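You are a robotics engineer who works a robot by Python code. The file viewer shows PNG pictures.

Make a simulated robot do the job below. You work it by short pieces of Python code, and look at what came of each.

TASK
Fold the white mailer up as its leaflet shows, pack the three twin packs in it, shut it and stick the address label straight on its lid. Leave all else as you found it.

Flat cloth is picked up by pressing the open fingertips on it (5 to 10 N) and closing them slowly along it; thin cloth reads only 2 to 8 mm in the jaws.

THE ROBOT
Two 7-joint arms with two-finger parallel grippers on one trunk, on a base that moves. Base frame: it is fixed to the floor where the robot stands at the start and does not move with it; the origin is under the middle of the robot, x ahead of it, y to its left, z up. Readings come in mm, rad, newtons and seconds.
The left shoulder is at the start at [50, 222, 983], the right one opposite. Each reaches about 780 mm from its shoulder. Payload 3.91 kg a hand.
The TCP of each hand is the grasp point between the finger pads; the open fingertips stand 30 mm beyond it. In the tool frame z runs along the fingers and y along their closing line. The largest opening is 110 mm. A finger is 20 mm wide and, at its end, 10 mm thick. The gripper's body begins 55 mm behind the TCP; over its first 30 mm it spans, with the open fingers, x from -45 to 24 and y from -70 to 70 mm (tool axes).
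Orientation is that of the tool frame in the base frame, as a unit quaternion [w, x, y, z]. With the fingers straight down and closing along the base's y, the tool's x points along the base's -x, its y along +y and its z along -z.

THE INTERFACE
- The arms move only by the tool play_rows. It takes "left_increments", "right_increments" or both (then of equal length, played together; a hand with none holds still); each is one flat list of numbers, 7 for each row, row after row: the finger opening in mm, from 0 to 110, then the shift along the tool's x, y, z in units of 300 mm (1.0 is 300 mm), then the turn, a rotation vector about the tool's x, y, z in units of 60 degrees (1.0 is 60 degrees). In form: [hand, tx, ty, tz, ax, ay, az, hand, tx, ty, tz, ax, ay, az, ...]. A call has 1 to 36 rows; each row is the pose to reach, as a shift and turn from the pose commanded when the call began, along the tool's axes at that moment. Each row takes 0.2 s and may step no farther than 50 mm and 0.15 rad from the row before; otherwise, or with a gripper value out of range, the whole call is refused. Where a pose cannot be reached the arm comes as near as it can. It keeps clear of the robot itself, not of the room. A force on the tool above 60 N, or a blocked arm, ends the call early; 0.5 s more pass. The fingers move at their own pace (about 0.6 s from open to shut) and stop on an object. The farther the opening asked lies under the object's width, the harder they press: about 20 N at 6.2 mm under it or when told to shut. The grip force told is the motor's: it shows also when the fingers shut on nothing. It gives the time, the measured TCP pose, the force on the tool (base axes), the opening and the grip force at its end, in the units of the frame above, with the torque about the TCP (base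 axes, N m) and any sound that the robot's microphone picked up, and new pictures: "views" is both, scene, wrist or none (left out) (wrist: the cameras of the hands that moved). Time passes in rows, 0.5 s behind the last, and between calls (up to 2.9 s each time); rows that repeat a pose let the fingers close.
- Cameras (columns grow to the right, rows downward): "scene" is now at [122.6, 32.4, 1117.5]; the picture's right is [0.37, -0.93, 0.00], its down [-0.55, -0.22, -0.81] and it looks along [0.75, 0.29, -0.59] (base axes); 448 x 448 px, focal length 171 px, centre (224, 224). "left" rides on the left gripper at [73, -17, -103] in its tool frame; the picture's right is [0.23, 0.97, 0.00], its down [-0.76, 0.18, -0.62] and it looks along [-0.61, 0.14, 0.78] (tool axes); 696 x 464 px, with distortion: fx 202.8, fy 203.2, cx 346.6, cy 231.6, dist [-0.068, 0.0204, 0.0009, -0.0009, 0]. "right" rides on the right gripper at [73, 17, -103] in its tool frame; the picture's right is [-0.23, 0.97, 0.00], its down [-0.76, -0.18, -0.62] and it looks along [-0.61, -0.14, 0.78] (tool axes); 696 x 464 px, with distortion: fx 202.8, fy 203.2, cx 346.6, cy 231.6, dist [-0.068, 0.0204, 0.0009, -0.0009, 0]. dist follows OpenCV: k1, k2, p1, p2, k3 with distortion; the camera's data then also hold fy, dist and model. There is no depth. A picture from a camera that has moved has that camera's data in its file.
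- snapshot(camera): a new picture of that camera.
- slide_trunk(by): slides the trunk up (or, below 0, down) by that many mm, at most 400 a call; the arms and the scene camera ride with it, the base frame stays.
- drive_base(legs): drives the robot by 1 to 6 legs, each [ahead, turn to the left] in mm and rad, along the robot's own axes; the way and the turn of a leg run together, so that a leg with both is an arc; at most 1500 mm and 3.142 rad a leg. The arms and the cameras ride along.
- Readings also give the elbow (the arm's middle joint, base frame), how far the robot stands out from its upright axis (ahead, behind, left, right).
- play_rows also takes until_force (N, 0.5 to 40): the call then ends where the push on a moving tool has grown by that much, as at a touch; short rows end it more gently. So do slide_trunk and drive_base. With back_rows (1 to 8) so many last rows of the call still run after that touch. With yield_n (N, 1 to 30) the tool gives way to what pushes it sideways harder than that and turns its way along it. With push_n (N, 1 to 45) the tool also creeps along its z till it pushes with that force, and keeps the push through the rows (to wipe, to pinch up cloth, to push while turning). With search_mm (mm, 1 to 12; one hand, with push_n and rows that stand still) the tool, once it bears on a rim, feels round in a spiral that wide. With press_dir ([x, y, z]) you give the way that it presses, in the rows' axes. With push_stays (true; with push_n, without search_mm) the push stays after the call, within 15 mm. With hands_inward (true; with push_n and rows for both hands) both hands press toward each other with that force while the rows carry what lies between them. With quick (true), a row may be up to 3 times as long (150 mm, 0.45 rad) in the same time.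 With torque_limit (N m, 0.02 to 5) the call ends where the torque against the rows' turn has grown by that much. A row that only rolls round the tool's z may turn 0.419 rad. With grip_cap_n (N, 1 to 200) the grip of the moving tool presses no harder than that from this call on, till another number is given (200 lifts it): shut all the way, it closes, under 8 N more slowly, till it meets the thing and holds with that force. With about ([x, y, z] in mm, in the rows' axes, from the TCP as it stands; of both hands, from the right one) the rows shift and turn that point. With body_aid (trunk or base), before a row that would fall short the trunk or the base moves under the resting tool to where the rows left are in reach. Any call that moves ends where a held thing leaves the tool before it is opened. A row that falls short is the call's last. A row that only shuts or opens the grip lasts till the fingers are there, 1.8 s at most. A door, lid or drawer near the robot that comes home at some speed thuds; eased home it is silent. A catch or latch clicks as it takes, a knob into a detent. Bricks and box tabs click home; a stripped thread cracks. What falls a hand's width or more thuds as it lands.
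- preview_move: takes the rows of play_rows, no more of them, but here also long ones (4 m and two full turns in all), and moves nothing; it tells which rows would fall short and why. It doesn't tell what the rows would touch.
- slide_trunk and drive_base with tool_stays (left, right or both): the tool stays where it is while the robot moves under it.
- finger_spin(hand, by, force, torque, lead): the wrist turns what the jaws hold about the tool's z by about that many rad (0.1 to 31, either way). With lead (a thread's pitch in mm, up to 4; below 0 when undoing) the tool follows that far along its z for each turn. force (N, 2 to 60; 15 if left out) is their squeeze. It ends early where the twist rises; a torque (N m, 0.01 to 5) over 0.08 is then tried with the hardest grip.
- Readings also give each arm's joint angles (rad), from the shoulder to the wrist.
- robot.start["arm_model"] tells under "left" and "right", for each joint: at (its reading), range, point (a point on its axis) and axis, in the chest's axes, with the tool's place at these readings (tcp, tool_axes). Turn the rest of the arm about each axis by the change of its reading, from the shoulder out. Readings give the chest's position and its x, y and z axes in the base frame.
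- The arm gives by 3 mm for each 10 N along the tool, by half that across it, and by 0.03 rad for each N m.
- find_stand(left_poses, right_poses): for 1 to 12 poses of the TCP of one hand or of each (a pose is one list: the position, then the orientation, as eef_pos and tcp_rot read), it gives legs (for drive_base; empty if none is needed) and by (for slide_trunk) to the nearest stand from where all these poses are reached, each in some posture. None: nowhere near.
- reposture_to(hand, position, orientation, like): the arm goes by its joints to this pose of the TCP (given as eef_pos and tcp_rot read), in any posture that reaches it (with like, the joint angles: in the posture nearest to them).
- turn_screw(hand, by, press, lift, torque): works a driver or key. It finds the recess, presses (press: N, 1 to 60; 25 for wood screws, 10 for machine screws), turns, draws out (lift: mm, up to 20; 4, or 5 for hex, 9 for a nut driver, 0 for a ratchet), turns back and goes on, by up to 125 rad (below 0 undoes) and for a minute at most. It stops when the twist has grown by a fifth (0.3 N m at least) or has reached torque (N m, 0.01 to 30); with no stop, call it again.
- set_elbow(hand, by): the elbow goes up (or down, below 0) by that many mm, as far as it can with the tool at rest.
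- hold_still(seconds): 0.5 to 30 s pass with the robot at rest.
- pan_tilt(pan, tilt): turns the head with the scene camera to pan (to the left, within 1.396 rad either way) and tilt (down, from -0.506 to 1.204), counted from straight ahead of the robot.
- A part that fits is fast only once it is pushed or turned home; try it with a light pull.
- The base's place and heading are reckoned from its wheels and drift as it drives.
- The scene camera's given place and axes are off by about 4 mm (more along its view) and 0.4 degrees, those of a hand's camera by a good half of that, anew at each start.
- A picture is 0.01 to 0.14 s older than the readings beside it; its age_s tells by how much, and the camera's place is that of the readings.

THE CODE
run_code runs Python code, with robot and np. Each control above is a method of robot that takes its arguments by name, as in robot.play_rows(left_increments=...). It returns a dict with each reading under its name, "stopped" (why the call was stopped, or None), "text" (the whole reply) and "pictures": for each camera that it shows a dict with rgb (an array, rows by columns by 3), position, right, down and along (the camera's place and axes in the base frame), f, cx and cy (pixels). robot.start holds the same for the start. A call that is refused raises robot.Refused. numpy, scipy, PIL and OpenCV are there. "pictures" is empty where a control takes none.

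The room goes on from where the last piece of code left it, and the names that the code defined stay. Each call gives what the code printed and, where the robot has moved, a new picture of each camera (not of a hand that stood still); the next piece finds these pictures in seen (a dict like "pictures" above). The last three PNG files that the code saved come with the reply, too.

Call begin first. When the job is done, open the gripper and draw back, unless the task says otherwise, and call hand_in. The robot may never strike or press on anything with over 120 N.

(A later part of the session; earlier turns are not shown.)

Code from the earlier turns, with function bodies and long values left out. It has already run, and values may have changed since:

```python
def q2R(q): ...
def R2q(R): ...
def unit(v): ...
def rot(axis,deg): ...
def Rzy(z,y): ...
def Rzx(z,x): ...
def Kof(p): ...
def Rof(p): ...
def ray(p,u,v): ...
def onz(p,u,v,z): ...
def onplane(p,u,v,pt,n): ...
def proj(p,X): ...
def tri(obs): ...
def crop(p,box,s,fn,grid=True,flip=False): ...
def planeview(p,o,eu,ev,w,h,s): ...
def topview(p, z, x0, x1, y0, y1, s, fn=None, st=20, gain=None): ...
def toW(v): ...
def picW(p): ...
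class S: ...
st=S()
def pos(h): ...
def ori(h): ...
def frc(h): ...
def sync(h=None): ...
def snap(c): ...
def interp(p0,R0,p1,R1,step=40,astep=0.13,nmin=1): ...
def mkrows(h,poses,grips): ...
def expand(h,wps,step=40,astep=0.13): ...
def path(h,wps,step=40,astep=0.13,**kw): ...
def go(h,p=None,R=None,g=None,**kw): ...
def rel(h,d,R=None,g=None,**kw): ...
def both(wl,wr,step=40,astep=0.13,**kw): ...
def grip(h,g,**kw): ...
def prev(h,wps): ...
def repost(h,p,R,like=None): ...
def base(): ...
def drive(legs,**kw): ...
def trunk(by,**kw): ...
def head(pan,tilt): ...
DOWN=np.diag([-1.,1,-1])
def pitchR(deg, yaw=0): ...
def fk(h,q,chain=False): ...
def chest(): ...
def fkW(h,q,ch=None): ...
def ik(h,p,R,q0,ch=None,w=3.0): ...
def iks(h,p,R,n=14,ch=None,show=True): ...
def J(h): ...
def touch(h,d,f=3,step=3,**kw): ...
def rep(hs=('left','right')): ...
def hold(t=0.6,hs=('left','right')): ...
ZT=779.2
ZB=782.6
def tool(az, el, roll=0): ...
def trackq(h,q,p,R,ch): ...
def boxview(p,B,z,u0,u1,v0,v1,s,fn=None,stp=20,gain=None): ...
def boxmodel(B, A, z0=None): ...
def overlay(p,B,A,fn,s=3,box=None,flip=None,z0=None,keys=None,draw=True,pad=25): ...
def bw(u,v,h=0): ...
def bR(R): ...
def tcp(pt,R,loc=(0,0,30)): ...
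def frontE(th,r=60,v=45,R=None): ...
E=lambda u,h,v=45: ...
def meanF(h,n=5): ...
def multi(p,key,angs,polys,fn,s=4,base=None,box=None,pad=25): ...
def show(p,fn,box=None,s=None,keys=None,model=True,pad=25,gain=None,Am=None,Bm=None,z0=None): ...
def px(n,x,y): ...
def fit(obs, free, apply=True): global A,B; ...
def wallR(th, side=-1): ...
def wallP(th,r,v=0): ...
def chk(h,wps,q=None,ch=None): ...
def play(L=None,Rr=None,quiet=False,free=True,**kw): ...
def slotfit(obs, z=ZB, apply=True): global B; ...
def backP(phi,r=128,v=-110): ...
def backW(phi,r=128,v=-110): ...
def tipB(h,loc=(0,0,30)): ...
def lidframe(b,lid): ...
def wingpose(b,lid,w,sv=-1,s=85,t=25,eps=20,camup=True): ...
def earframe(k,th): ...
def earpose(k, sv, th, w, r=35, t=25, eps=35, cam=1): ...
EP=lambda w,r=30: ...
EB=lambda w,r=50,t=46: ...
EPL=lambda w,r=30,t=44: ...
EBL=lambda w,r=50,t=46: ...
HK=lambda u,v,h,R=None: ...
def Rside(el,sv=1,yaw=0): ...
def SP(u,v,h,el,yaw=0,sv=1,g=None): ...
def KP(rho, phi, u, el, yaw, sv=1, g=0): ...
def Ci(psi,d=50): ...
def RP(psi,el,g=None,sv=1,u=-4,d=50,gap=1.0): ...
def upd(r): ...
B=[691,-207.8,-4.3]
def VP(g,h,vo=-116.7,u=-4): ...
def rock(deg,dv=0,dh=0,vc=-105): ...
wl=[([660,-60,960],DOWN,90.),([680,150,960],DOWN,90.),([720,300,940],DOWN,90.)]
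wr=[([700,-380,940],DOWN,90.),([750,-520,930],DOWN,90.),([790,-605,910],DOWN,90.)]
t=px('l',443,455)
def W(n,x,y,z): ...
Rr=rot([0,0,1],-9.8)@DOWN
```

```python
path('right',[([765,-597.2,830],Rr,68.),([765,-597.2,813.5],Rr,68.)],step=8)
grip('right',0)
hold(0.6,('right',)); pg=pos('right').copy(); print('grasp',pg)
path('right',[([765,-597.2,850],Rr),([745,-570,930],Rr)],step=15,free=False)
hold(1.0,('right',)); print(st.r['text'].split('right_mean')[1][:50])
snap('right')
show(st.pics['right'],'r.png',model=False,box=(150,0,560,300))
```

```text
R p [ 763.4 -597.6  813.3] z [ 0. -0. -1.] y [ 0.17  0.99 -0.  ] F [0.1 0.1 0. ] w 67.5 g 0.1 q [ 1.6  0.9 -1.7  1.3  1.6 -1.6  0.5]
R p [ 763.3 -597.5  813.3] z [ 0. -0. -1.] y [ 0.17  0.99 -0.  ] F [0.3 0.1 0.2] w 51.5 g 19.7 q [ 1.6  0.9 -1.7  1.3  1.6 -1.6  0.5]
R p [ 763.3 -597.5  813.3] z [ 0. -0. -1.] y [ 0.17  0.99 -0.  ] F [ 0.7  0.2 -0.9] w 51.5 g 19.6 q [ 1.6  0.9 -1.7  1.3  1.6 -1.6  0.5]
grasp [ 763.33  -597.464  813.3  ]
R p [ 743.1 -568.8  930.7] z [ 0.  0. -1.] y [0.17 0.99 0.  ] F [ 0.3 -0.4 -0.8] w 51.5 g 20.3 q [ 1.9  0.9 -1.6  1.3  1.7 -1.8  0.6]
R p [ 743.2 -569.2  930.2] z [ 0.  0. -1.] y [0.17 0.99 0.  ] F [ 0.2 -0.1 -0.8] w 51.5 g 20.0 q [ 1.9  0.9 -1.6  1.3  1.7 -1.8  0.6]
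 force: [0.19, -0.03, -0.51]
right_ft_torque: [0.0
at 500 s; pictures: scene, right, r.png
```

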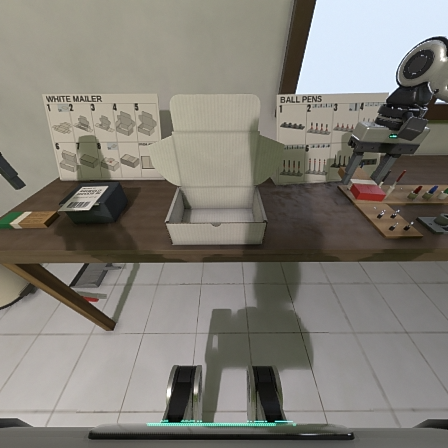

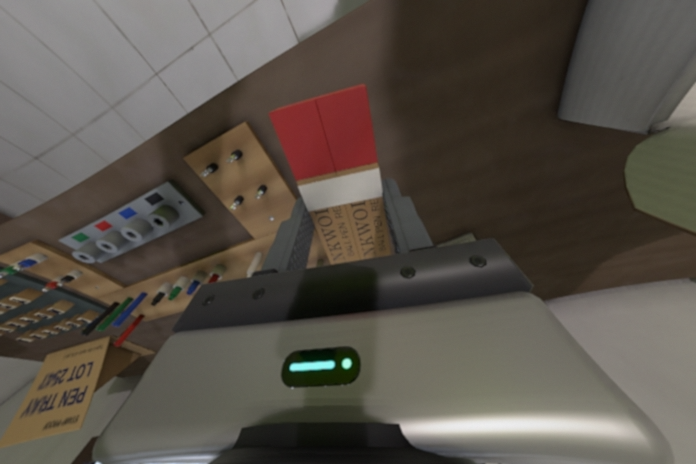

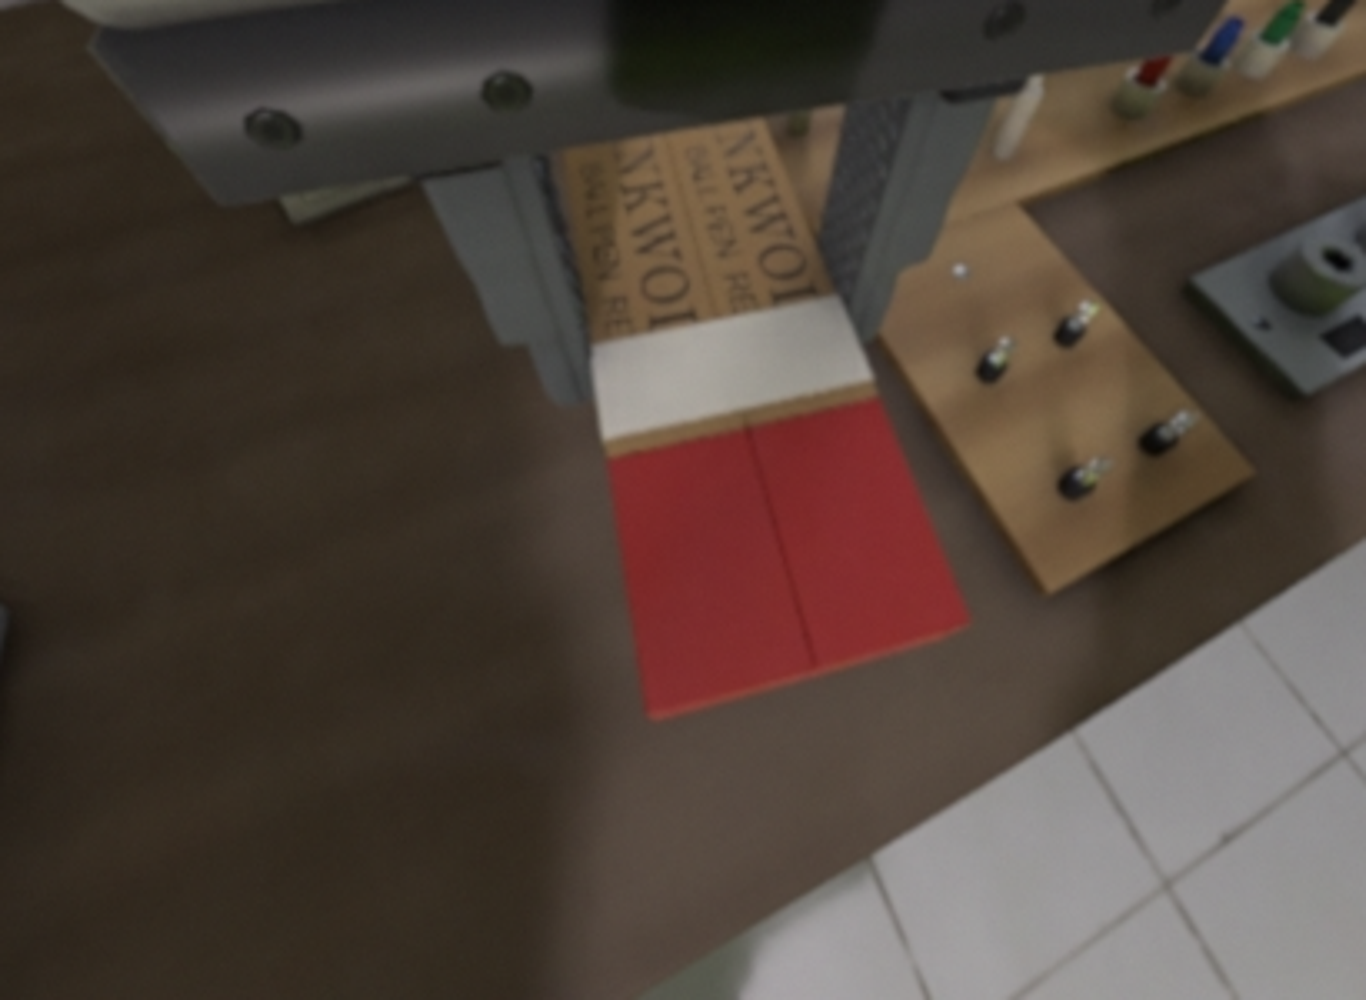

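```python
path('right',[([700,-450,930],DOWN),(bw(-15,-59,140),DOWN),(bw(0,-59,125),DOWN)],step=20)
snap('right');snap('scene')
show(st.pics['right'],'r.png',model=True,box=(200,0,696,300),gain=(10,190))
show(st.pics['scene'],'s.png',model=True)
```

```text
R p [ 724.4 -274.5  907.1] z [ 0.  0. -1.] y [0. 1. 0.] F [-0.4 -0.4 -0.2] w 51.5 g 19.6 q [ 1.8  0.3 -1.6  1.4  1.8 -1.7  1.1]
at 504 s; pictures: scene, right, r.png, s.png
```

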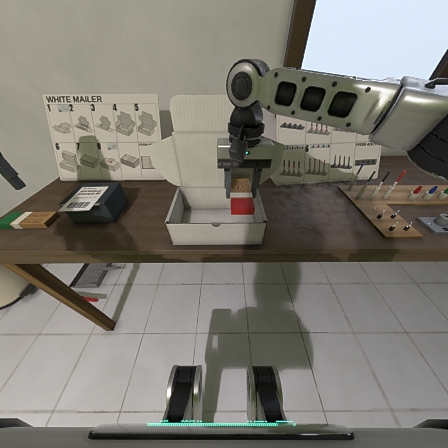

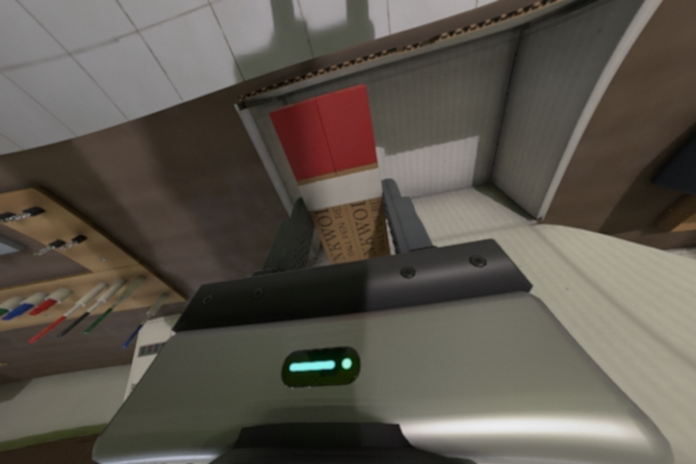

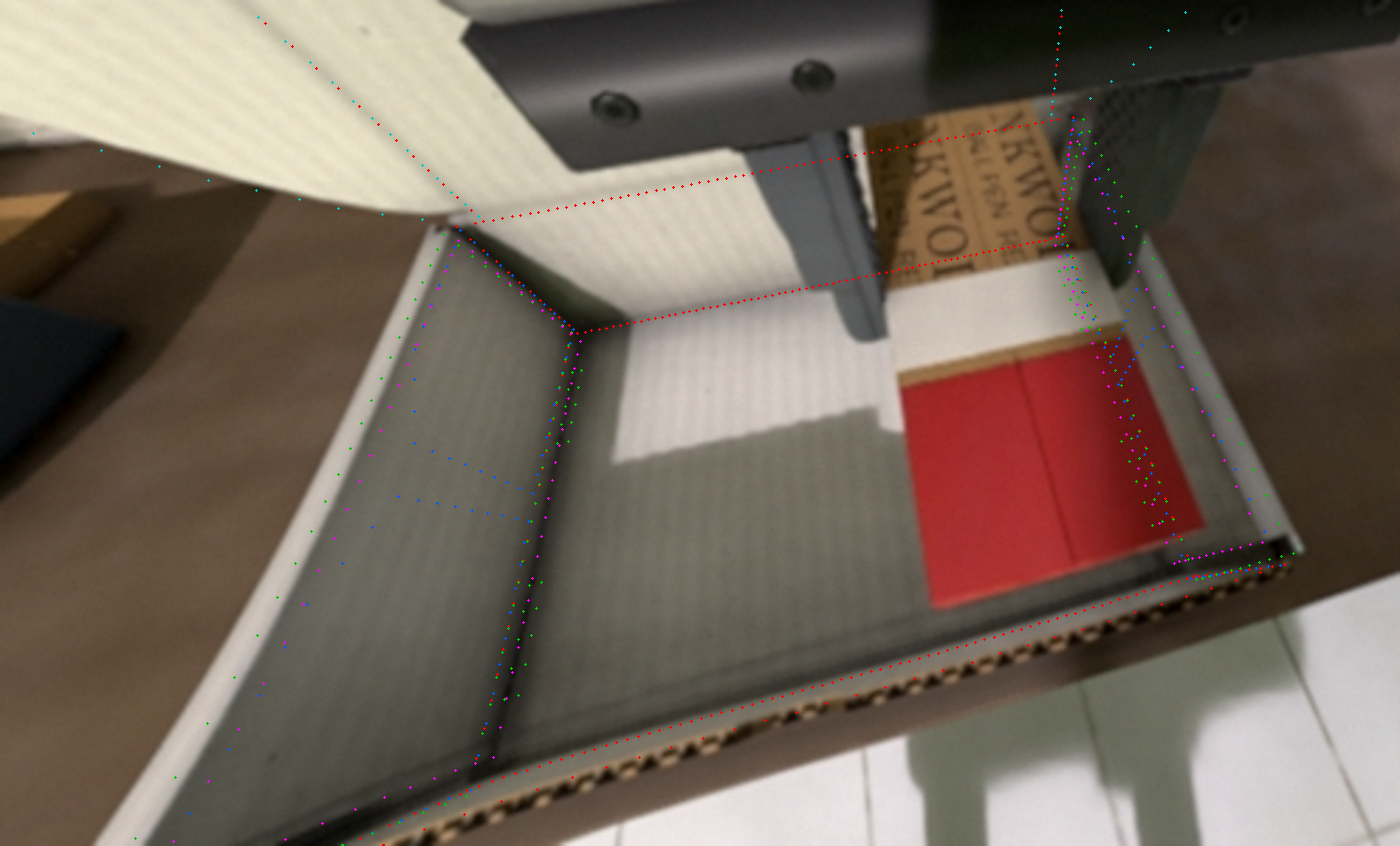

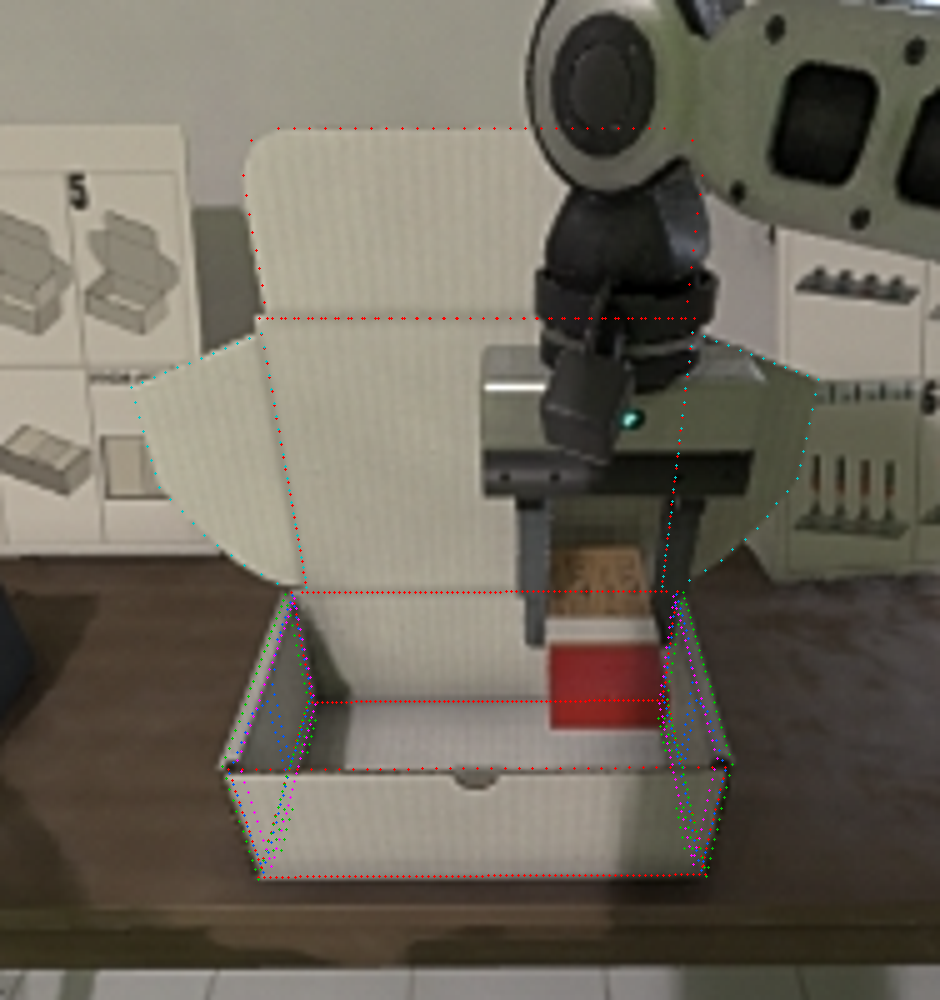

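```python
B[:]=[723,-215,0]
ok=path('right',[(bw(1,-59,100),DOWN),(bw(1,-59,45),DOWN)],step=5,free=False,until_force=3)
print(ok,tipB('right'))
if ok:
    ok=path('right',[(bw(3.5,-59,37),DOWN),(bw(3.5,-59,33),DOWN)],step=2,free=False,until_force=2.5)
    print(ok,tipB('right'))
snap('right')
show(st.pics['right'],'r.png',model=True,box=(200,0,696,300),gain=(10,190))
```

```text
R p [ 723.9 -274.1  827.8] z [ 0. -0. -1.] y [ 0.  1. -0.] F [-0.9 -0.2 -0.6] w 51.5 g 19.9 q [ 1.7  0.3 -1.7  1.4  1.7 -1.5  1.1]
True [  1.038 -59.216  15.2  ]
R p [ 726.5 -275.   815.9] z [ 0. -0. -1.] y [ 0.  1. -0.] F [-0.7 -0.5  1.5] w 51.5 g 20.4 q [ 1.7  0.3 -1.7  1.4  1.7 -1.5  1.1]
True [  3.538 -60.041   3.3  ]
at 509 s; pictures: scene, right, r.png
```

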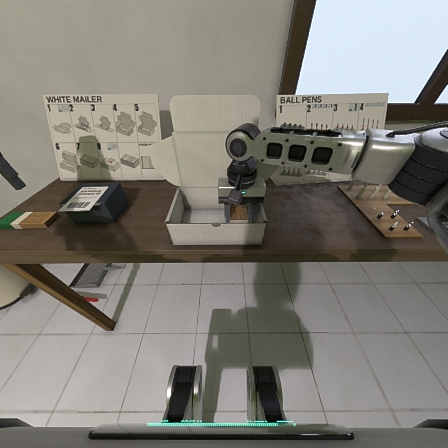

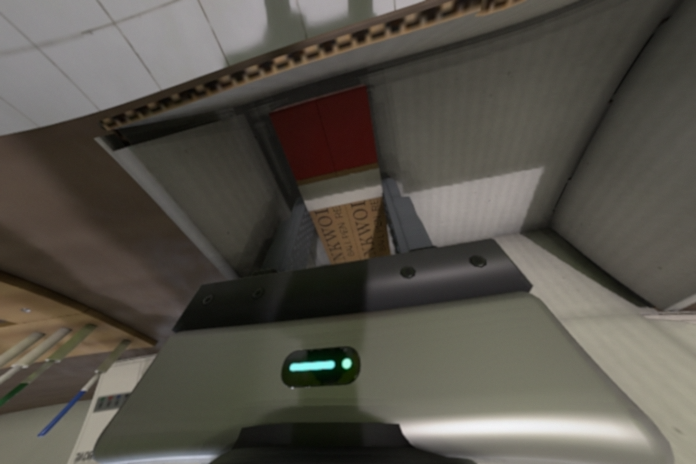

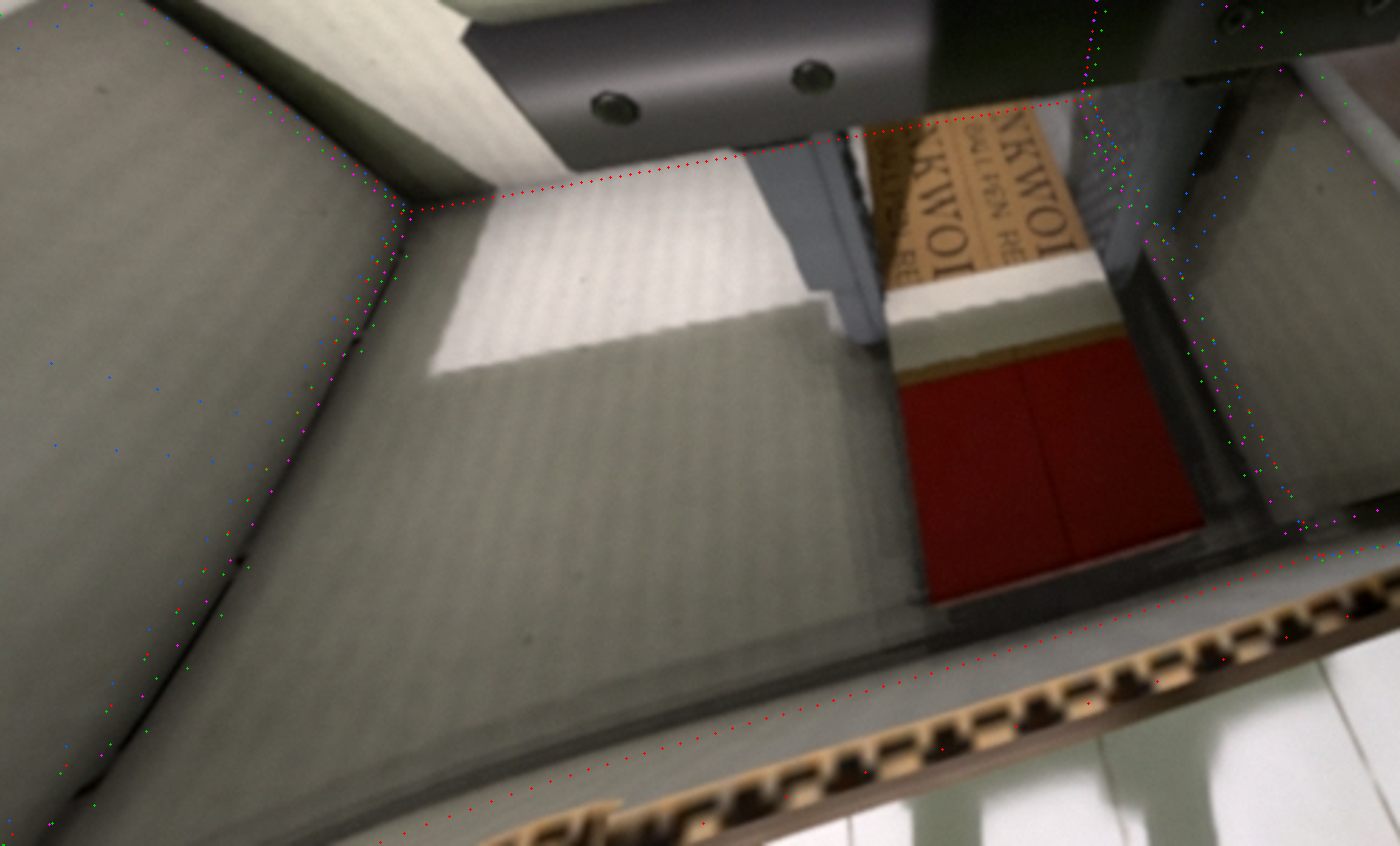

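```python
path('right',[(bw(5,-59,33.6),DOWN)],step=2,free=False)
grip('right',58)
path('right',[(bw(5,-58.5,60),DOWN,58.),(bw(0,-58,135),DOWN,58.)],step=12)
snap('right'); pr=st.pics['right']
path('right',[([660,-400,960],DOWN,58.),([620,-500,970],DOWN,58.)],step=30)
drive([[100,0]])
print(base())
Rg=rot([0,0,1],91.7)@DOWN
wl=[([790,320,940],rot([0,0,1],45)@DOWN,74.),([760,338,930],Rg,74.)]
chk('left',wl)
path('left',wl,step=25)
snap('left')
show(pr,'r.png',model=True,box=(200,0,696,300),gain=(10,190))
topview(st.pics['left'],ZT+22,660,960,120,440,3,'t.png')
```

```text
R p [ 727.3 -274.8  817.3] z [-0. -0. -1.] y [ 0.  1. -0.] F [-0.9 -0.1  0.1] w 51.5 g 19.7 q [ 1.7  0.3 -1.7  1.4  1.7 -1.5  1.1]
R p [ 726.5 -274.2  817.3] z [-0. -0. -1.] y [ 0.  1. -0.] F [ 0.3 -0.1 -0.3] w 57.3 g 0.0 q [ 1.7  0.3 -1.7  1.4  1.7 -1.5  1.1]
R p [ 723.3 -273.5  917.6] z [-0. -0. -1.] y [ 0.  1. -0.] F [-0.3  0.5  0.4] w 57.3 g 0.1 q [ 1.8  0.3 -1.6  1.4  1.8 -1.7  1.1]
R p [ 620.  -498.7  970.6] z [ 0.  0. -1.] y [-0.  1.  0.] F [0.2 0.4 0. ] w 57.3 g 0.0 q [ 2.   1.1 -1.5  1.9  1.9 -1.9  0.9]
base [ 342.468 -227.152   -0.006  994.2  ] None
[ 342.468 -227.152   -0.006  994.2  ]
   [790. 320. 940.] [ 2.   1.2 -1.7  1.   1.6 -1.9  0.6] err 0.0 m 0.14 elb [ 521.  256. 1047.] wr [ 790.  320. 1130.]
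   [760. 338. 930.] [ 2.   1.3 -1.7  1.1  1.5 -1.9  1.4] err 0.0 m 0.13 elb [ 493.  270. 1033.] wr [ 760.  338. 1120.]
L p [760.6 337.2 929.5] z [ 0. -0. -1.] y [-1.   -0.03 -0.  ] F [0.9 0.3 0.3] w 74.2 g 0.2 q [ 2.2  1.2 -2.   1.1  1.7 -1.8  1.4]
at 520 s; pictures: scene, right, left, r.png, t.png
```

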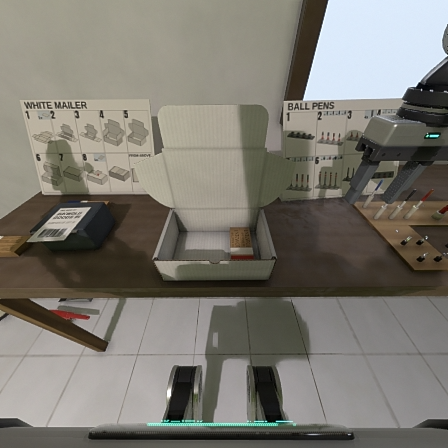

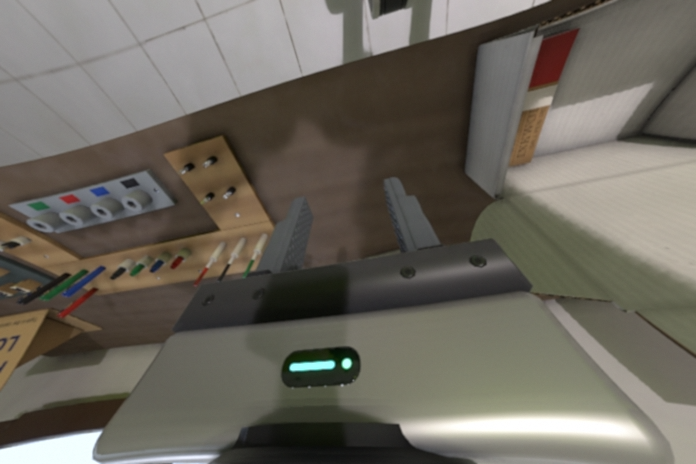

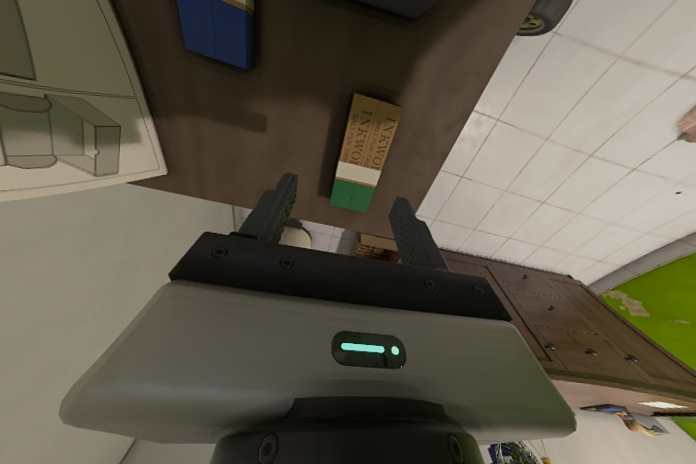

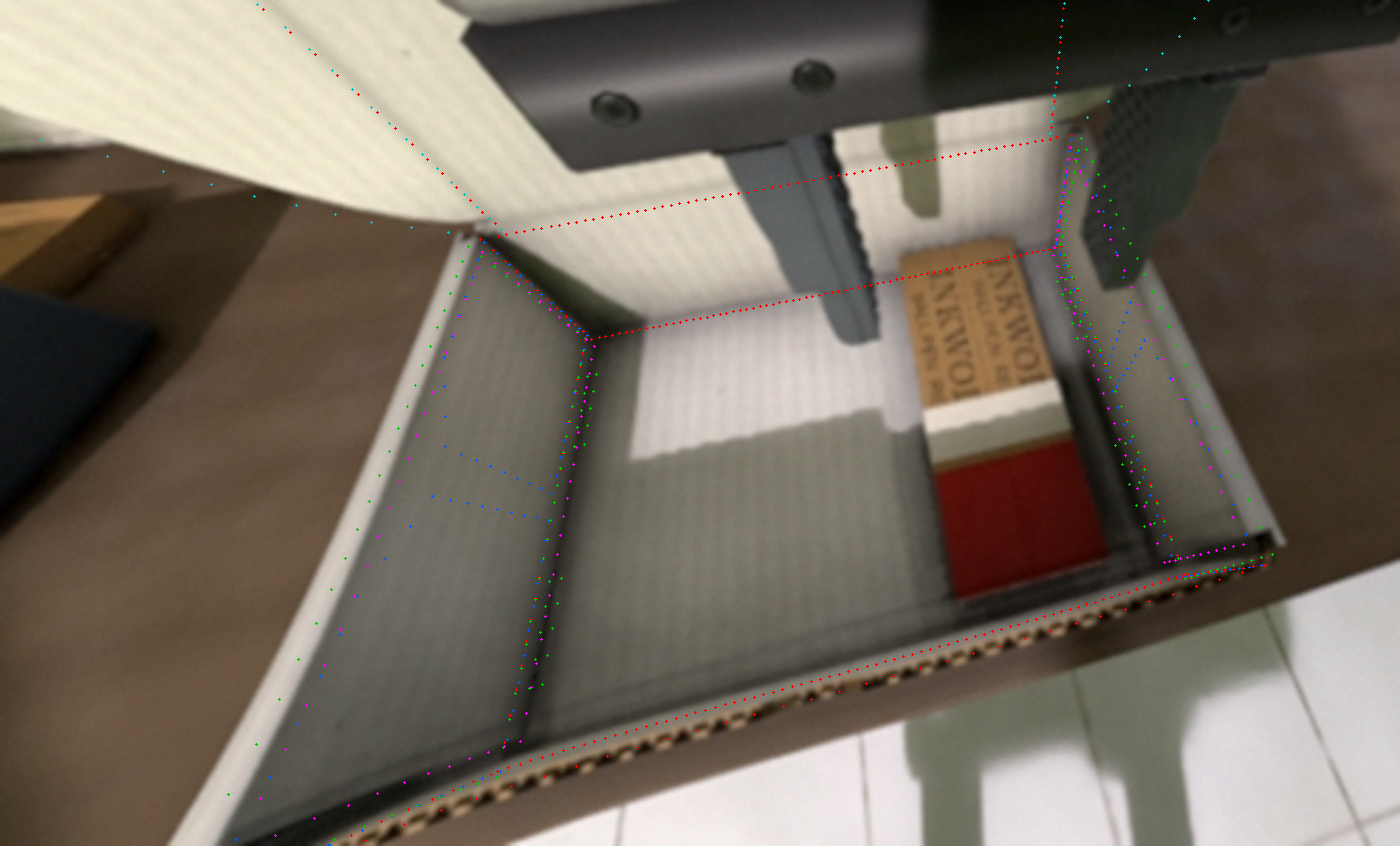

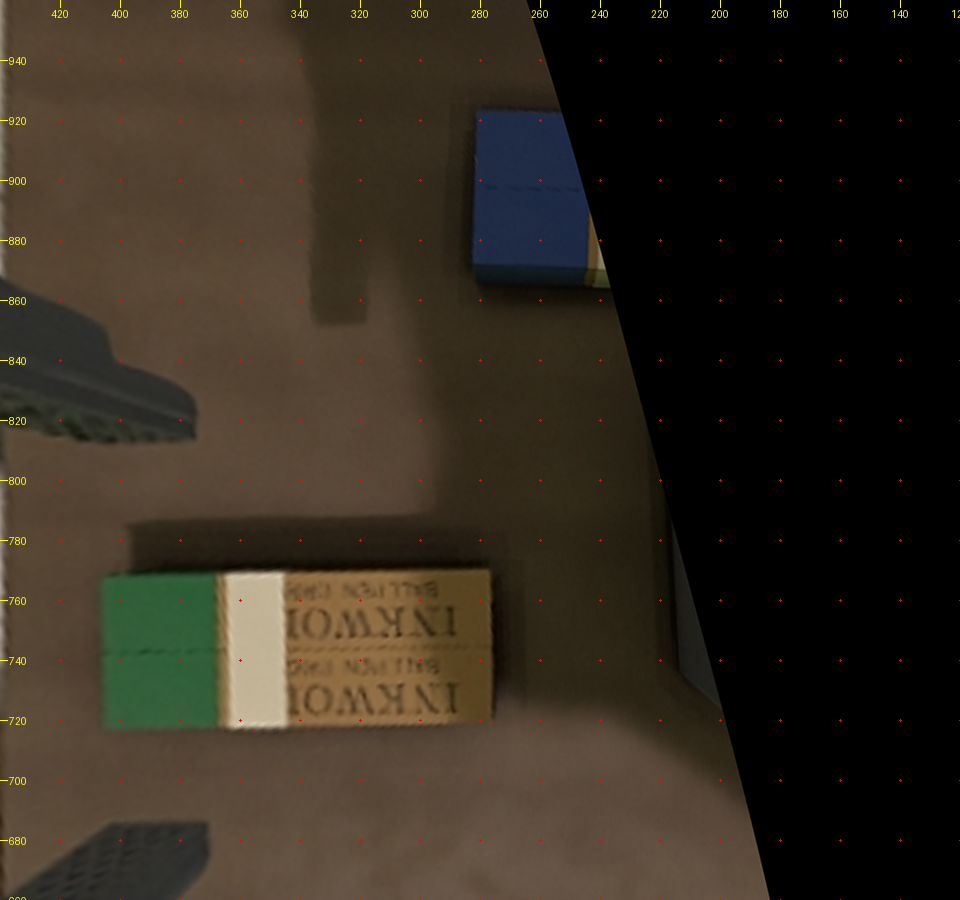

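```python
Rg=rot([0,0,1],90.7)@DOWN
path('left',[([743.7,341,890],Rg,72.),([743.7,341,845],Rg,72.)],step=15)
snap('left')
topview(st.pics['left'],ZT+22,680,810,250,430,5,'t.png')
```

```text
L p [744.8 341.  844.5] z [ 0. -0. -1.] y [-1.   -0.01 -0.  ] F [0.4 0.3 0. ] w 72.0 g 0.1 q [ 2.1  1.4 -2.   1.2  1.6 -1.6  1.4]
at 522 s; pictures: scene, left, t.png
```

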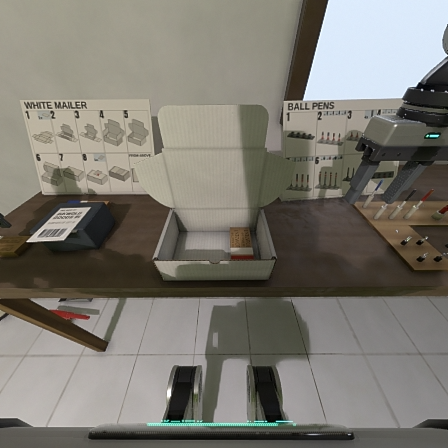

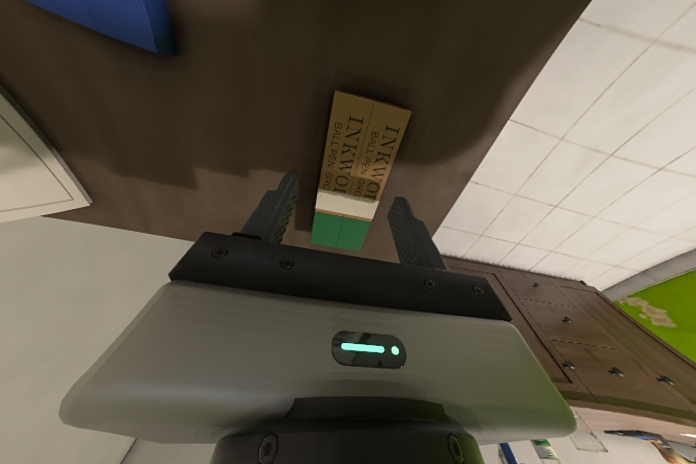

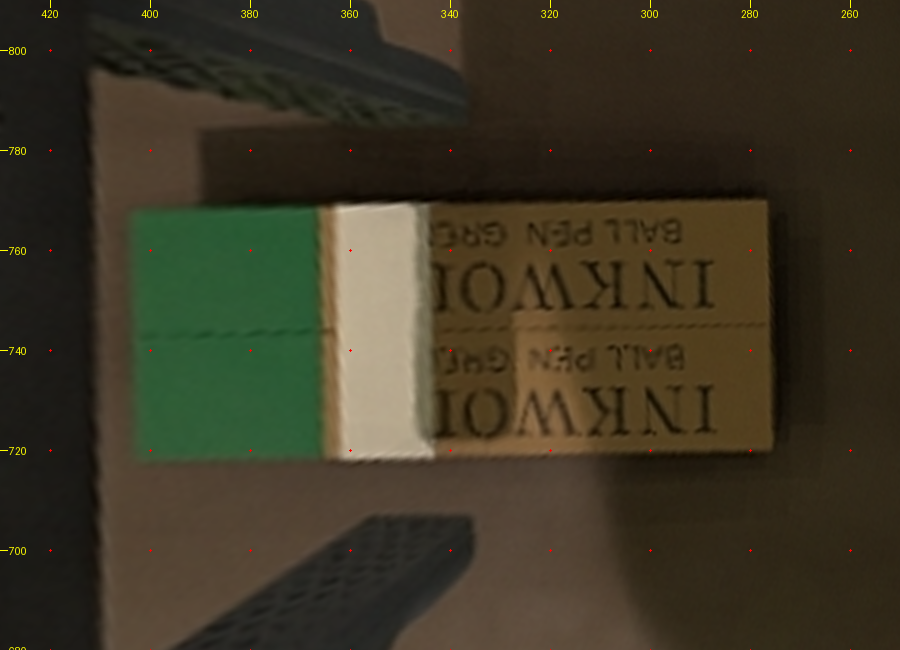

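```python
Rg=rot([0,0,1],90.9)@DOWN
path('left',[([743.5,341,813.5],Rg,68.)],step=8)
grip('left',0); print(pos('left'))
path('left',[([743.5,341,860],Rg),([730,335,935],Rg)],step=15,free=False)
wl=[([670,200,945],rot([0,0,1],60)@DOWN),([670,20,945],rot([0,0,1],20)@DOWN),([690,-120,935],DOWN),(bw(-15,8,140),DOWN),(bw(0,8,125),DOWN)]
chk('left',wl)
path('left',wl,step=22,astep=0.09)
snap('left');snap('scene')
show(st.pics['left'],'l.png',model=True,box=(100,0,600,300),gain=(10,190))
show(st.pics['scene'],'s.png',model=True)
```

```text
L p [742.2 339.6 813.1] z [ 0.  0. -1.] y [-1.   -0.01 -0.  ] F [-0.5  0.1  0.4] w 68.2 g 0.0 q [ 2.   1.4 -2.   1.3  1.7 -1.5  1.4]
L p [742.  340.1 813.1] z [ 0.  0. -1.] y [-1.   -0.01 -0.  ] F [ 0.5  0.6 -0.3] w 51.1 g 20.0 q [ 2.   1.4 -2.   1.3  1.7 -1.5  1.4]
[742.049 340.1   813.1  ]
L p [730.1 334.6 935. ] z [ 0.  0. -1.] y [-1.   -0.02 -0.  ] F [-0.9  0.3 -0.2] w 51.1 g 20.5 q [ 2.3  1.4 -2.   1.2  1.6 -1.9  1.5]
   [670. 200. 945.] [ 1.8  1.5 -1.4  1.9  1.7 -2.   1.5] err 9.7 m 0.0 elb [ 427.  288. 1006.] wr [ 670.  200. 1135.]
   [670.  20. 945.] [ 2.1  1.1 -1.7  2.1  2.  -1.8  1.4] err 0.0 m 0.05 elb [ 515.  253. 1065.] wr [ 670.   20. 1135.]
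   [ 690. -120.  935.] [ 2.   0.7 -1.6  2.   2.  -1.6  1.4] err 0.0 m 0.29 elb [ 612.  157. 1105.] wr [ 690. -120. 1125.]
   [ 708. -207.  923.] [ 2.   0.4 -1.6  1.8  2.  -1.6  1.4] err 0.0 m 0.42 elb [ 653.   76. 1106.] wr [ 708. -207. 1113.]
   [ 723. -207.  908.] [ 1.9  0.4 -1.6  1.8  1.9 -1.6  1.4] err 0.0 m 0.45 elb [ 658.   74. 1095.] wr [ 723. -207. 1098.]
L p [ 724.  -208.5  910. ] z [-0. -0. -1.] y [-0.01  1.   -0.  ] F [-0.2 -0.7 -1.1] w 51.1 g 19.9 q [ 2.1  0.3 -1.8  1.8  2.  -1.4  1.4]
at 533 s; pictures: scene, left, l.png, s.png
```

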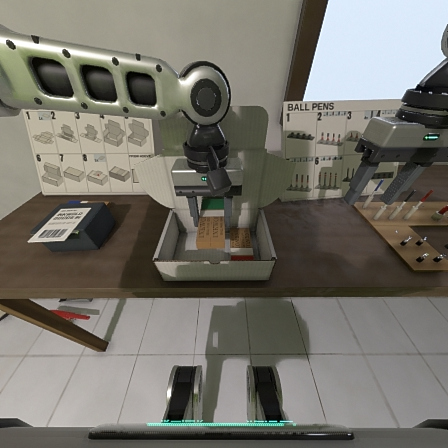

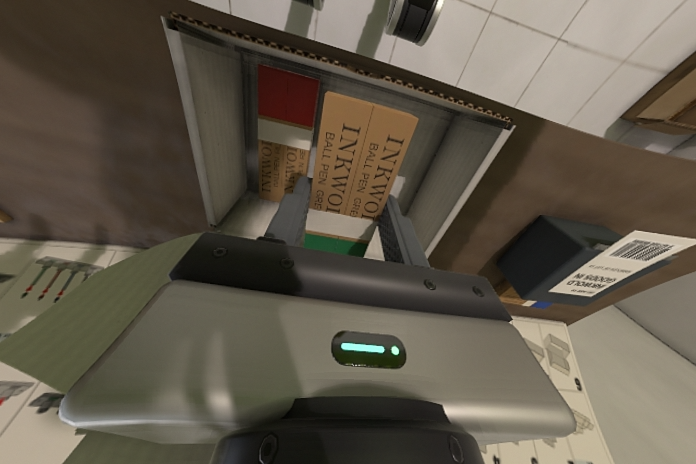

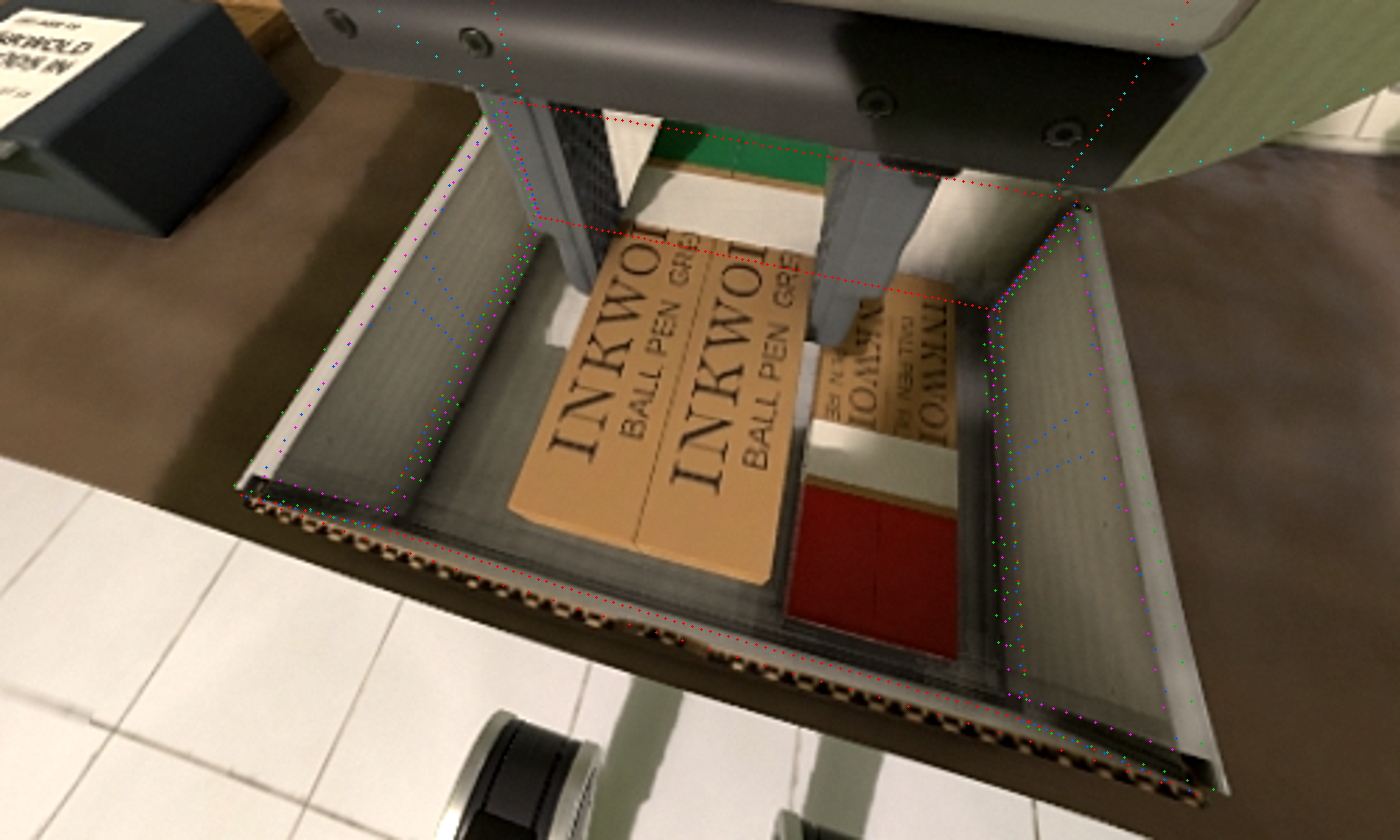

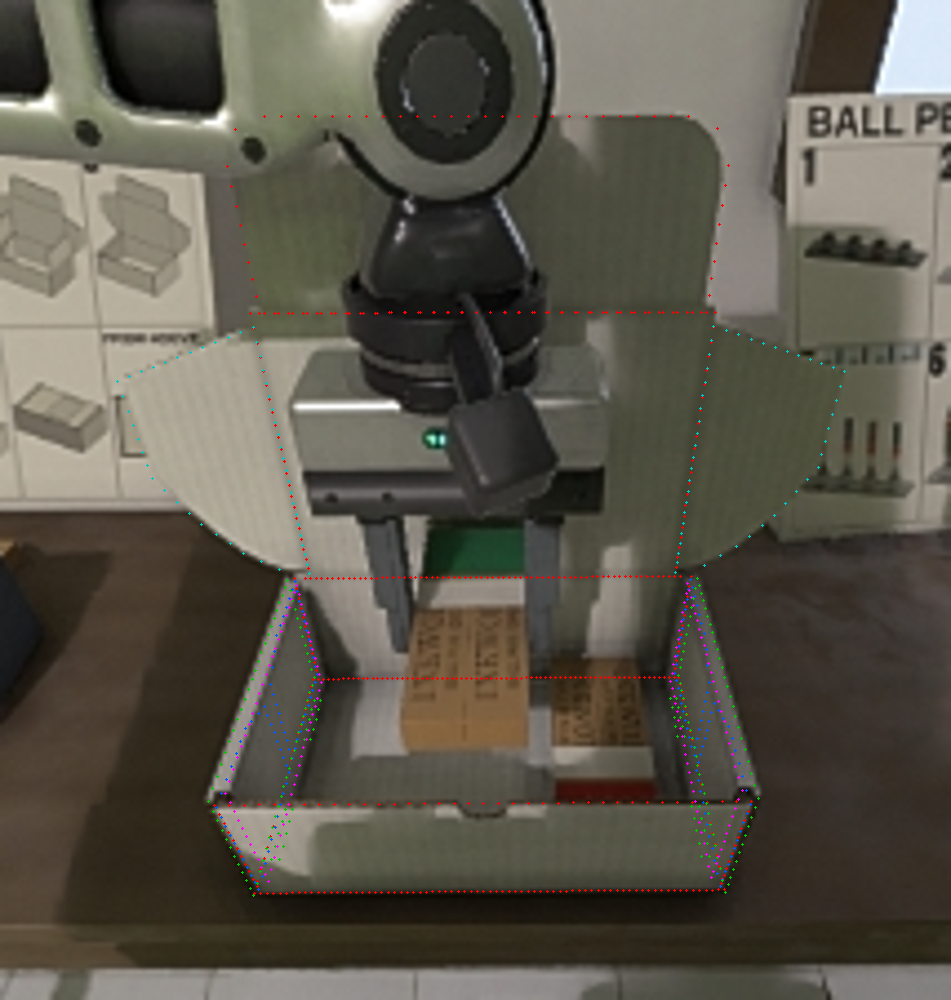

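```python
ok=path('left',[(bw(0.5,7.5,100),DOWN),(bw(0.5,7.5,45),DOWN)],step=5,free=False,until_force=3)
print(ok,tipB('left'))
if ok:
    ok=path('left',[(bw(4,7.5,37),DOWN),(bw(4.5,7.5,33),DOWN)],step=2,free=False,until_force=2.5)
    print(ok,tipB('left'))
    if tipB('left')[2]<6:
        grip('left',57)
        path('left',[(bw(4,7.5,50),DOWN,57.),(bw(4,7.5,75),DOWN,57.)],step=10)
snap('left')
show(st.pics['left'],'l.png',model=True,box=(100,0,600,300),gain=(10,190))
boxview(st.pics['left'],B,ZB+20,-85,85,-120,120,5,'t.png')
```

```text
L p [ 723.3 -207.6  828.7] z [-0. -0. -1.] y [ 0.  1. -0.] F [ 0.7 -0.  -0.4] w 51.1 g 19.6 q [ 1.9  0.3 -1.9  1.8  1.9 -1.3  1.4]
True [ 0.232  7.274 16.1  ]
L p [ 728.2 -205.8  816.4] z [-0. -0. -1.] y [ 0.  1. -0.] F [-0.9  0.6 -0.2] w 51.1 g 19.6 q [ 1.9  0.3 -1.9  1.8  1.8 -1.3  1.4]
True [5.191 9.09  3.8  ]
L p [ 728.2 -205.9  816.4] z [-0. -0. -1.] y [ 0.  1. -0.] F [ 0.5 -0.1  0. ] w 56.6 g 0.1 q [ 1.9  0.3 -1.9  1.8  1.8 -1.3  1.4]
L p [ 726.9 -208.7  858.6] z [-0. -0. -1.] y [ 0.  1. -0.] F [-0.5 -0.4  1.1] w 56.6 g 0.0 q [ 2.   0.3 -1.9  1.8  1.9 -1.3  1.4]
at 541 s; pictures: scene, left, l.png, t.png
```

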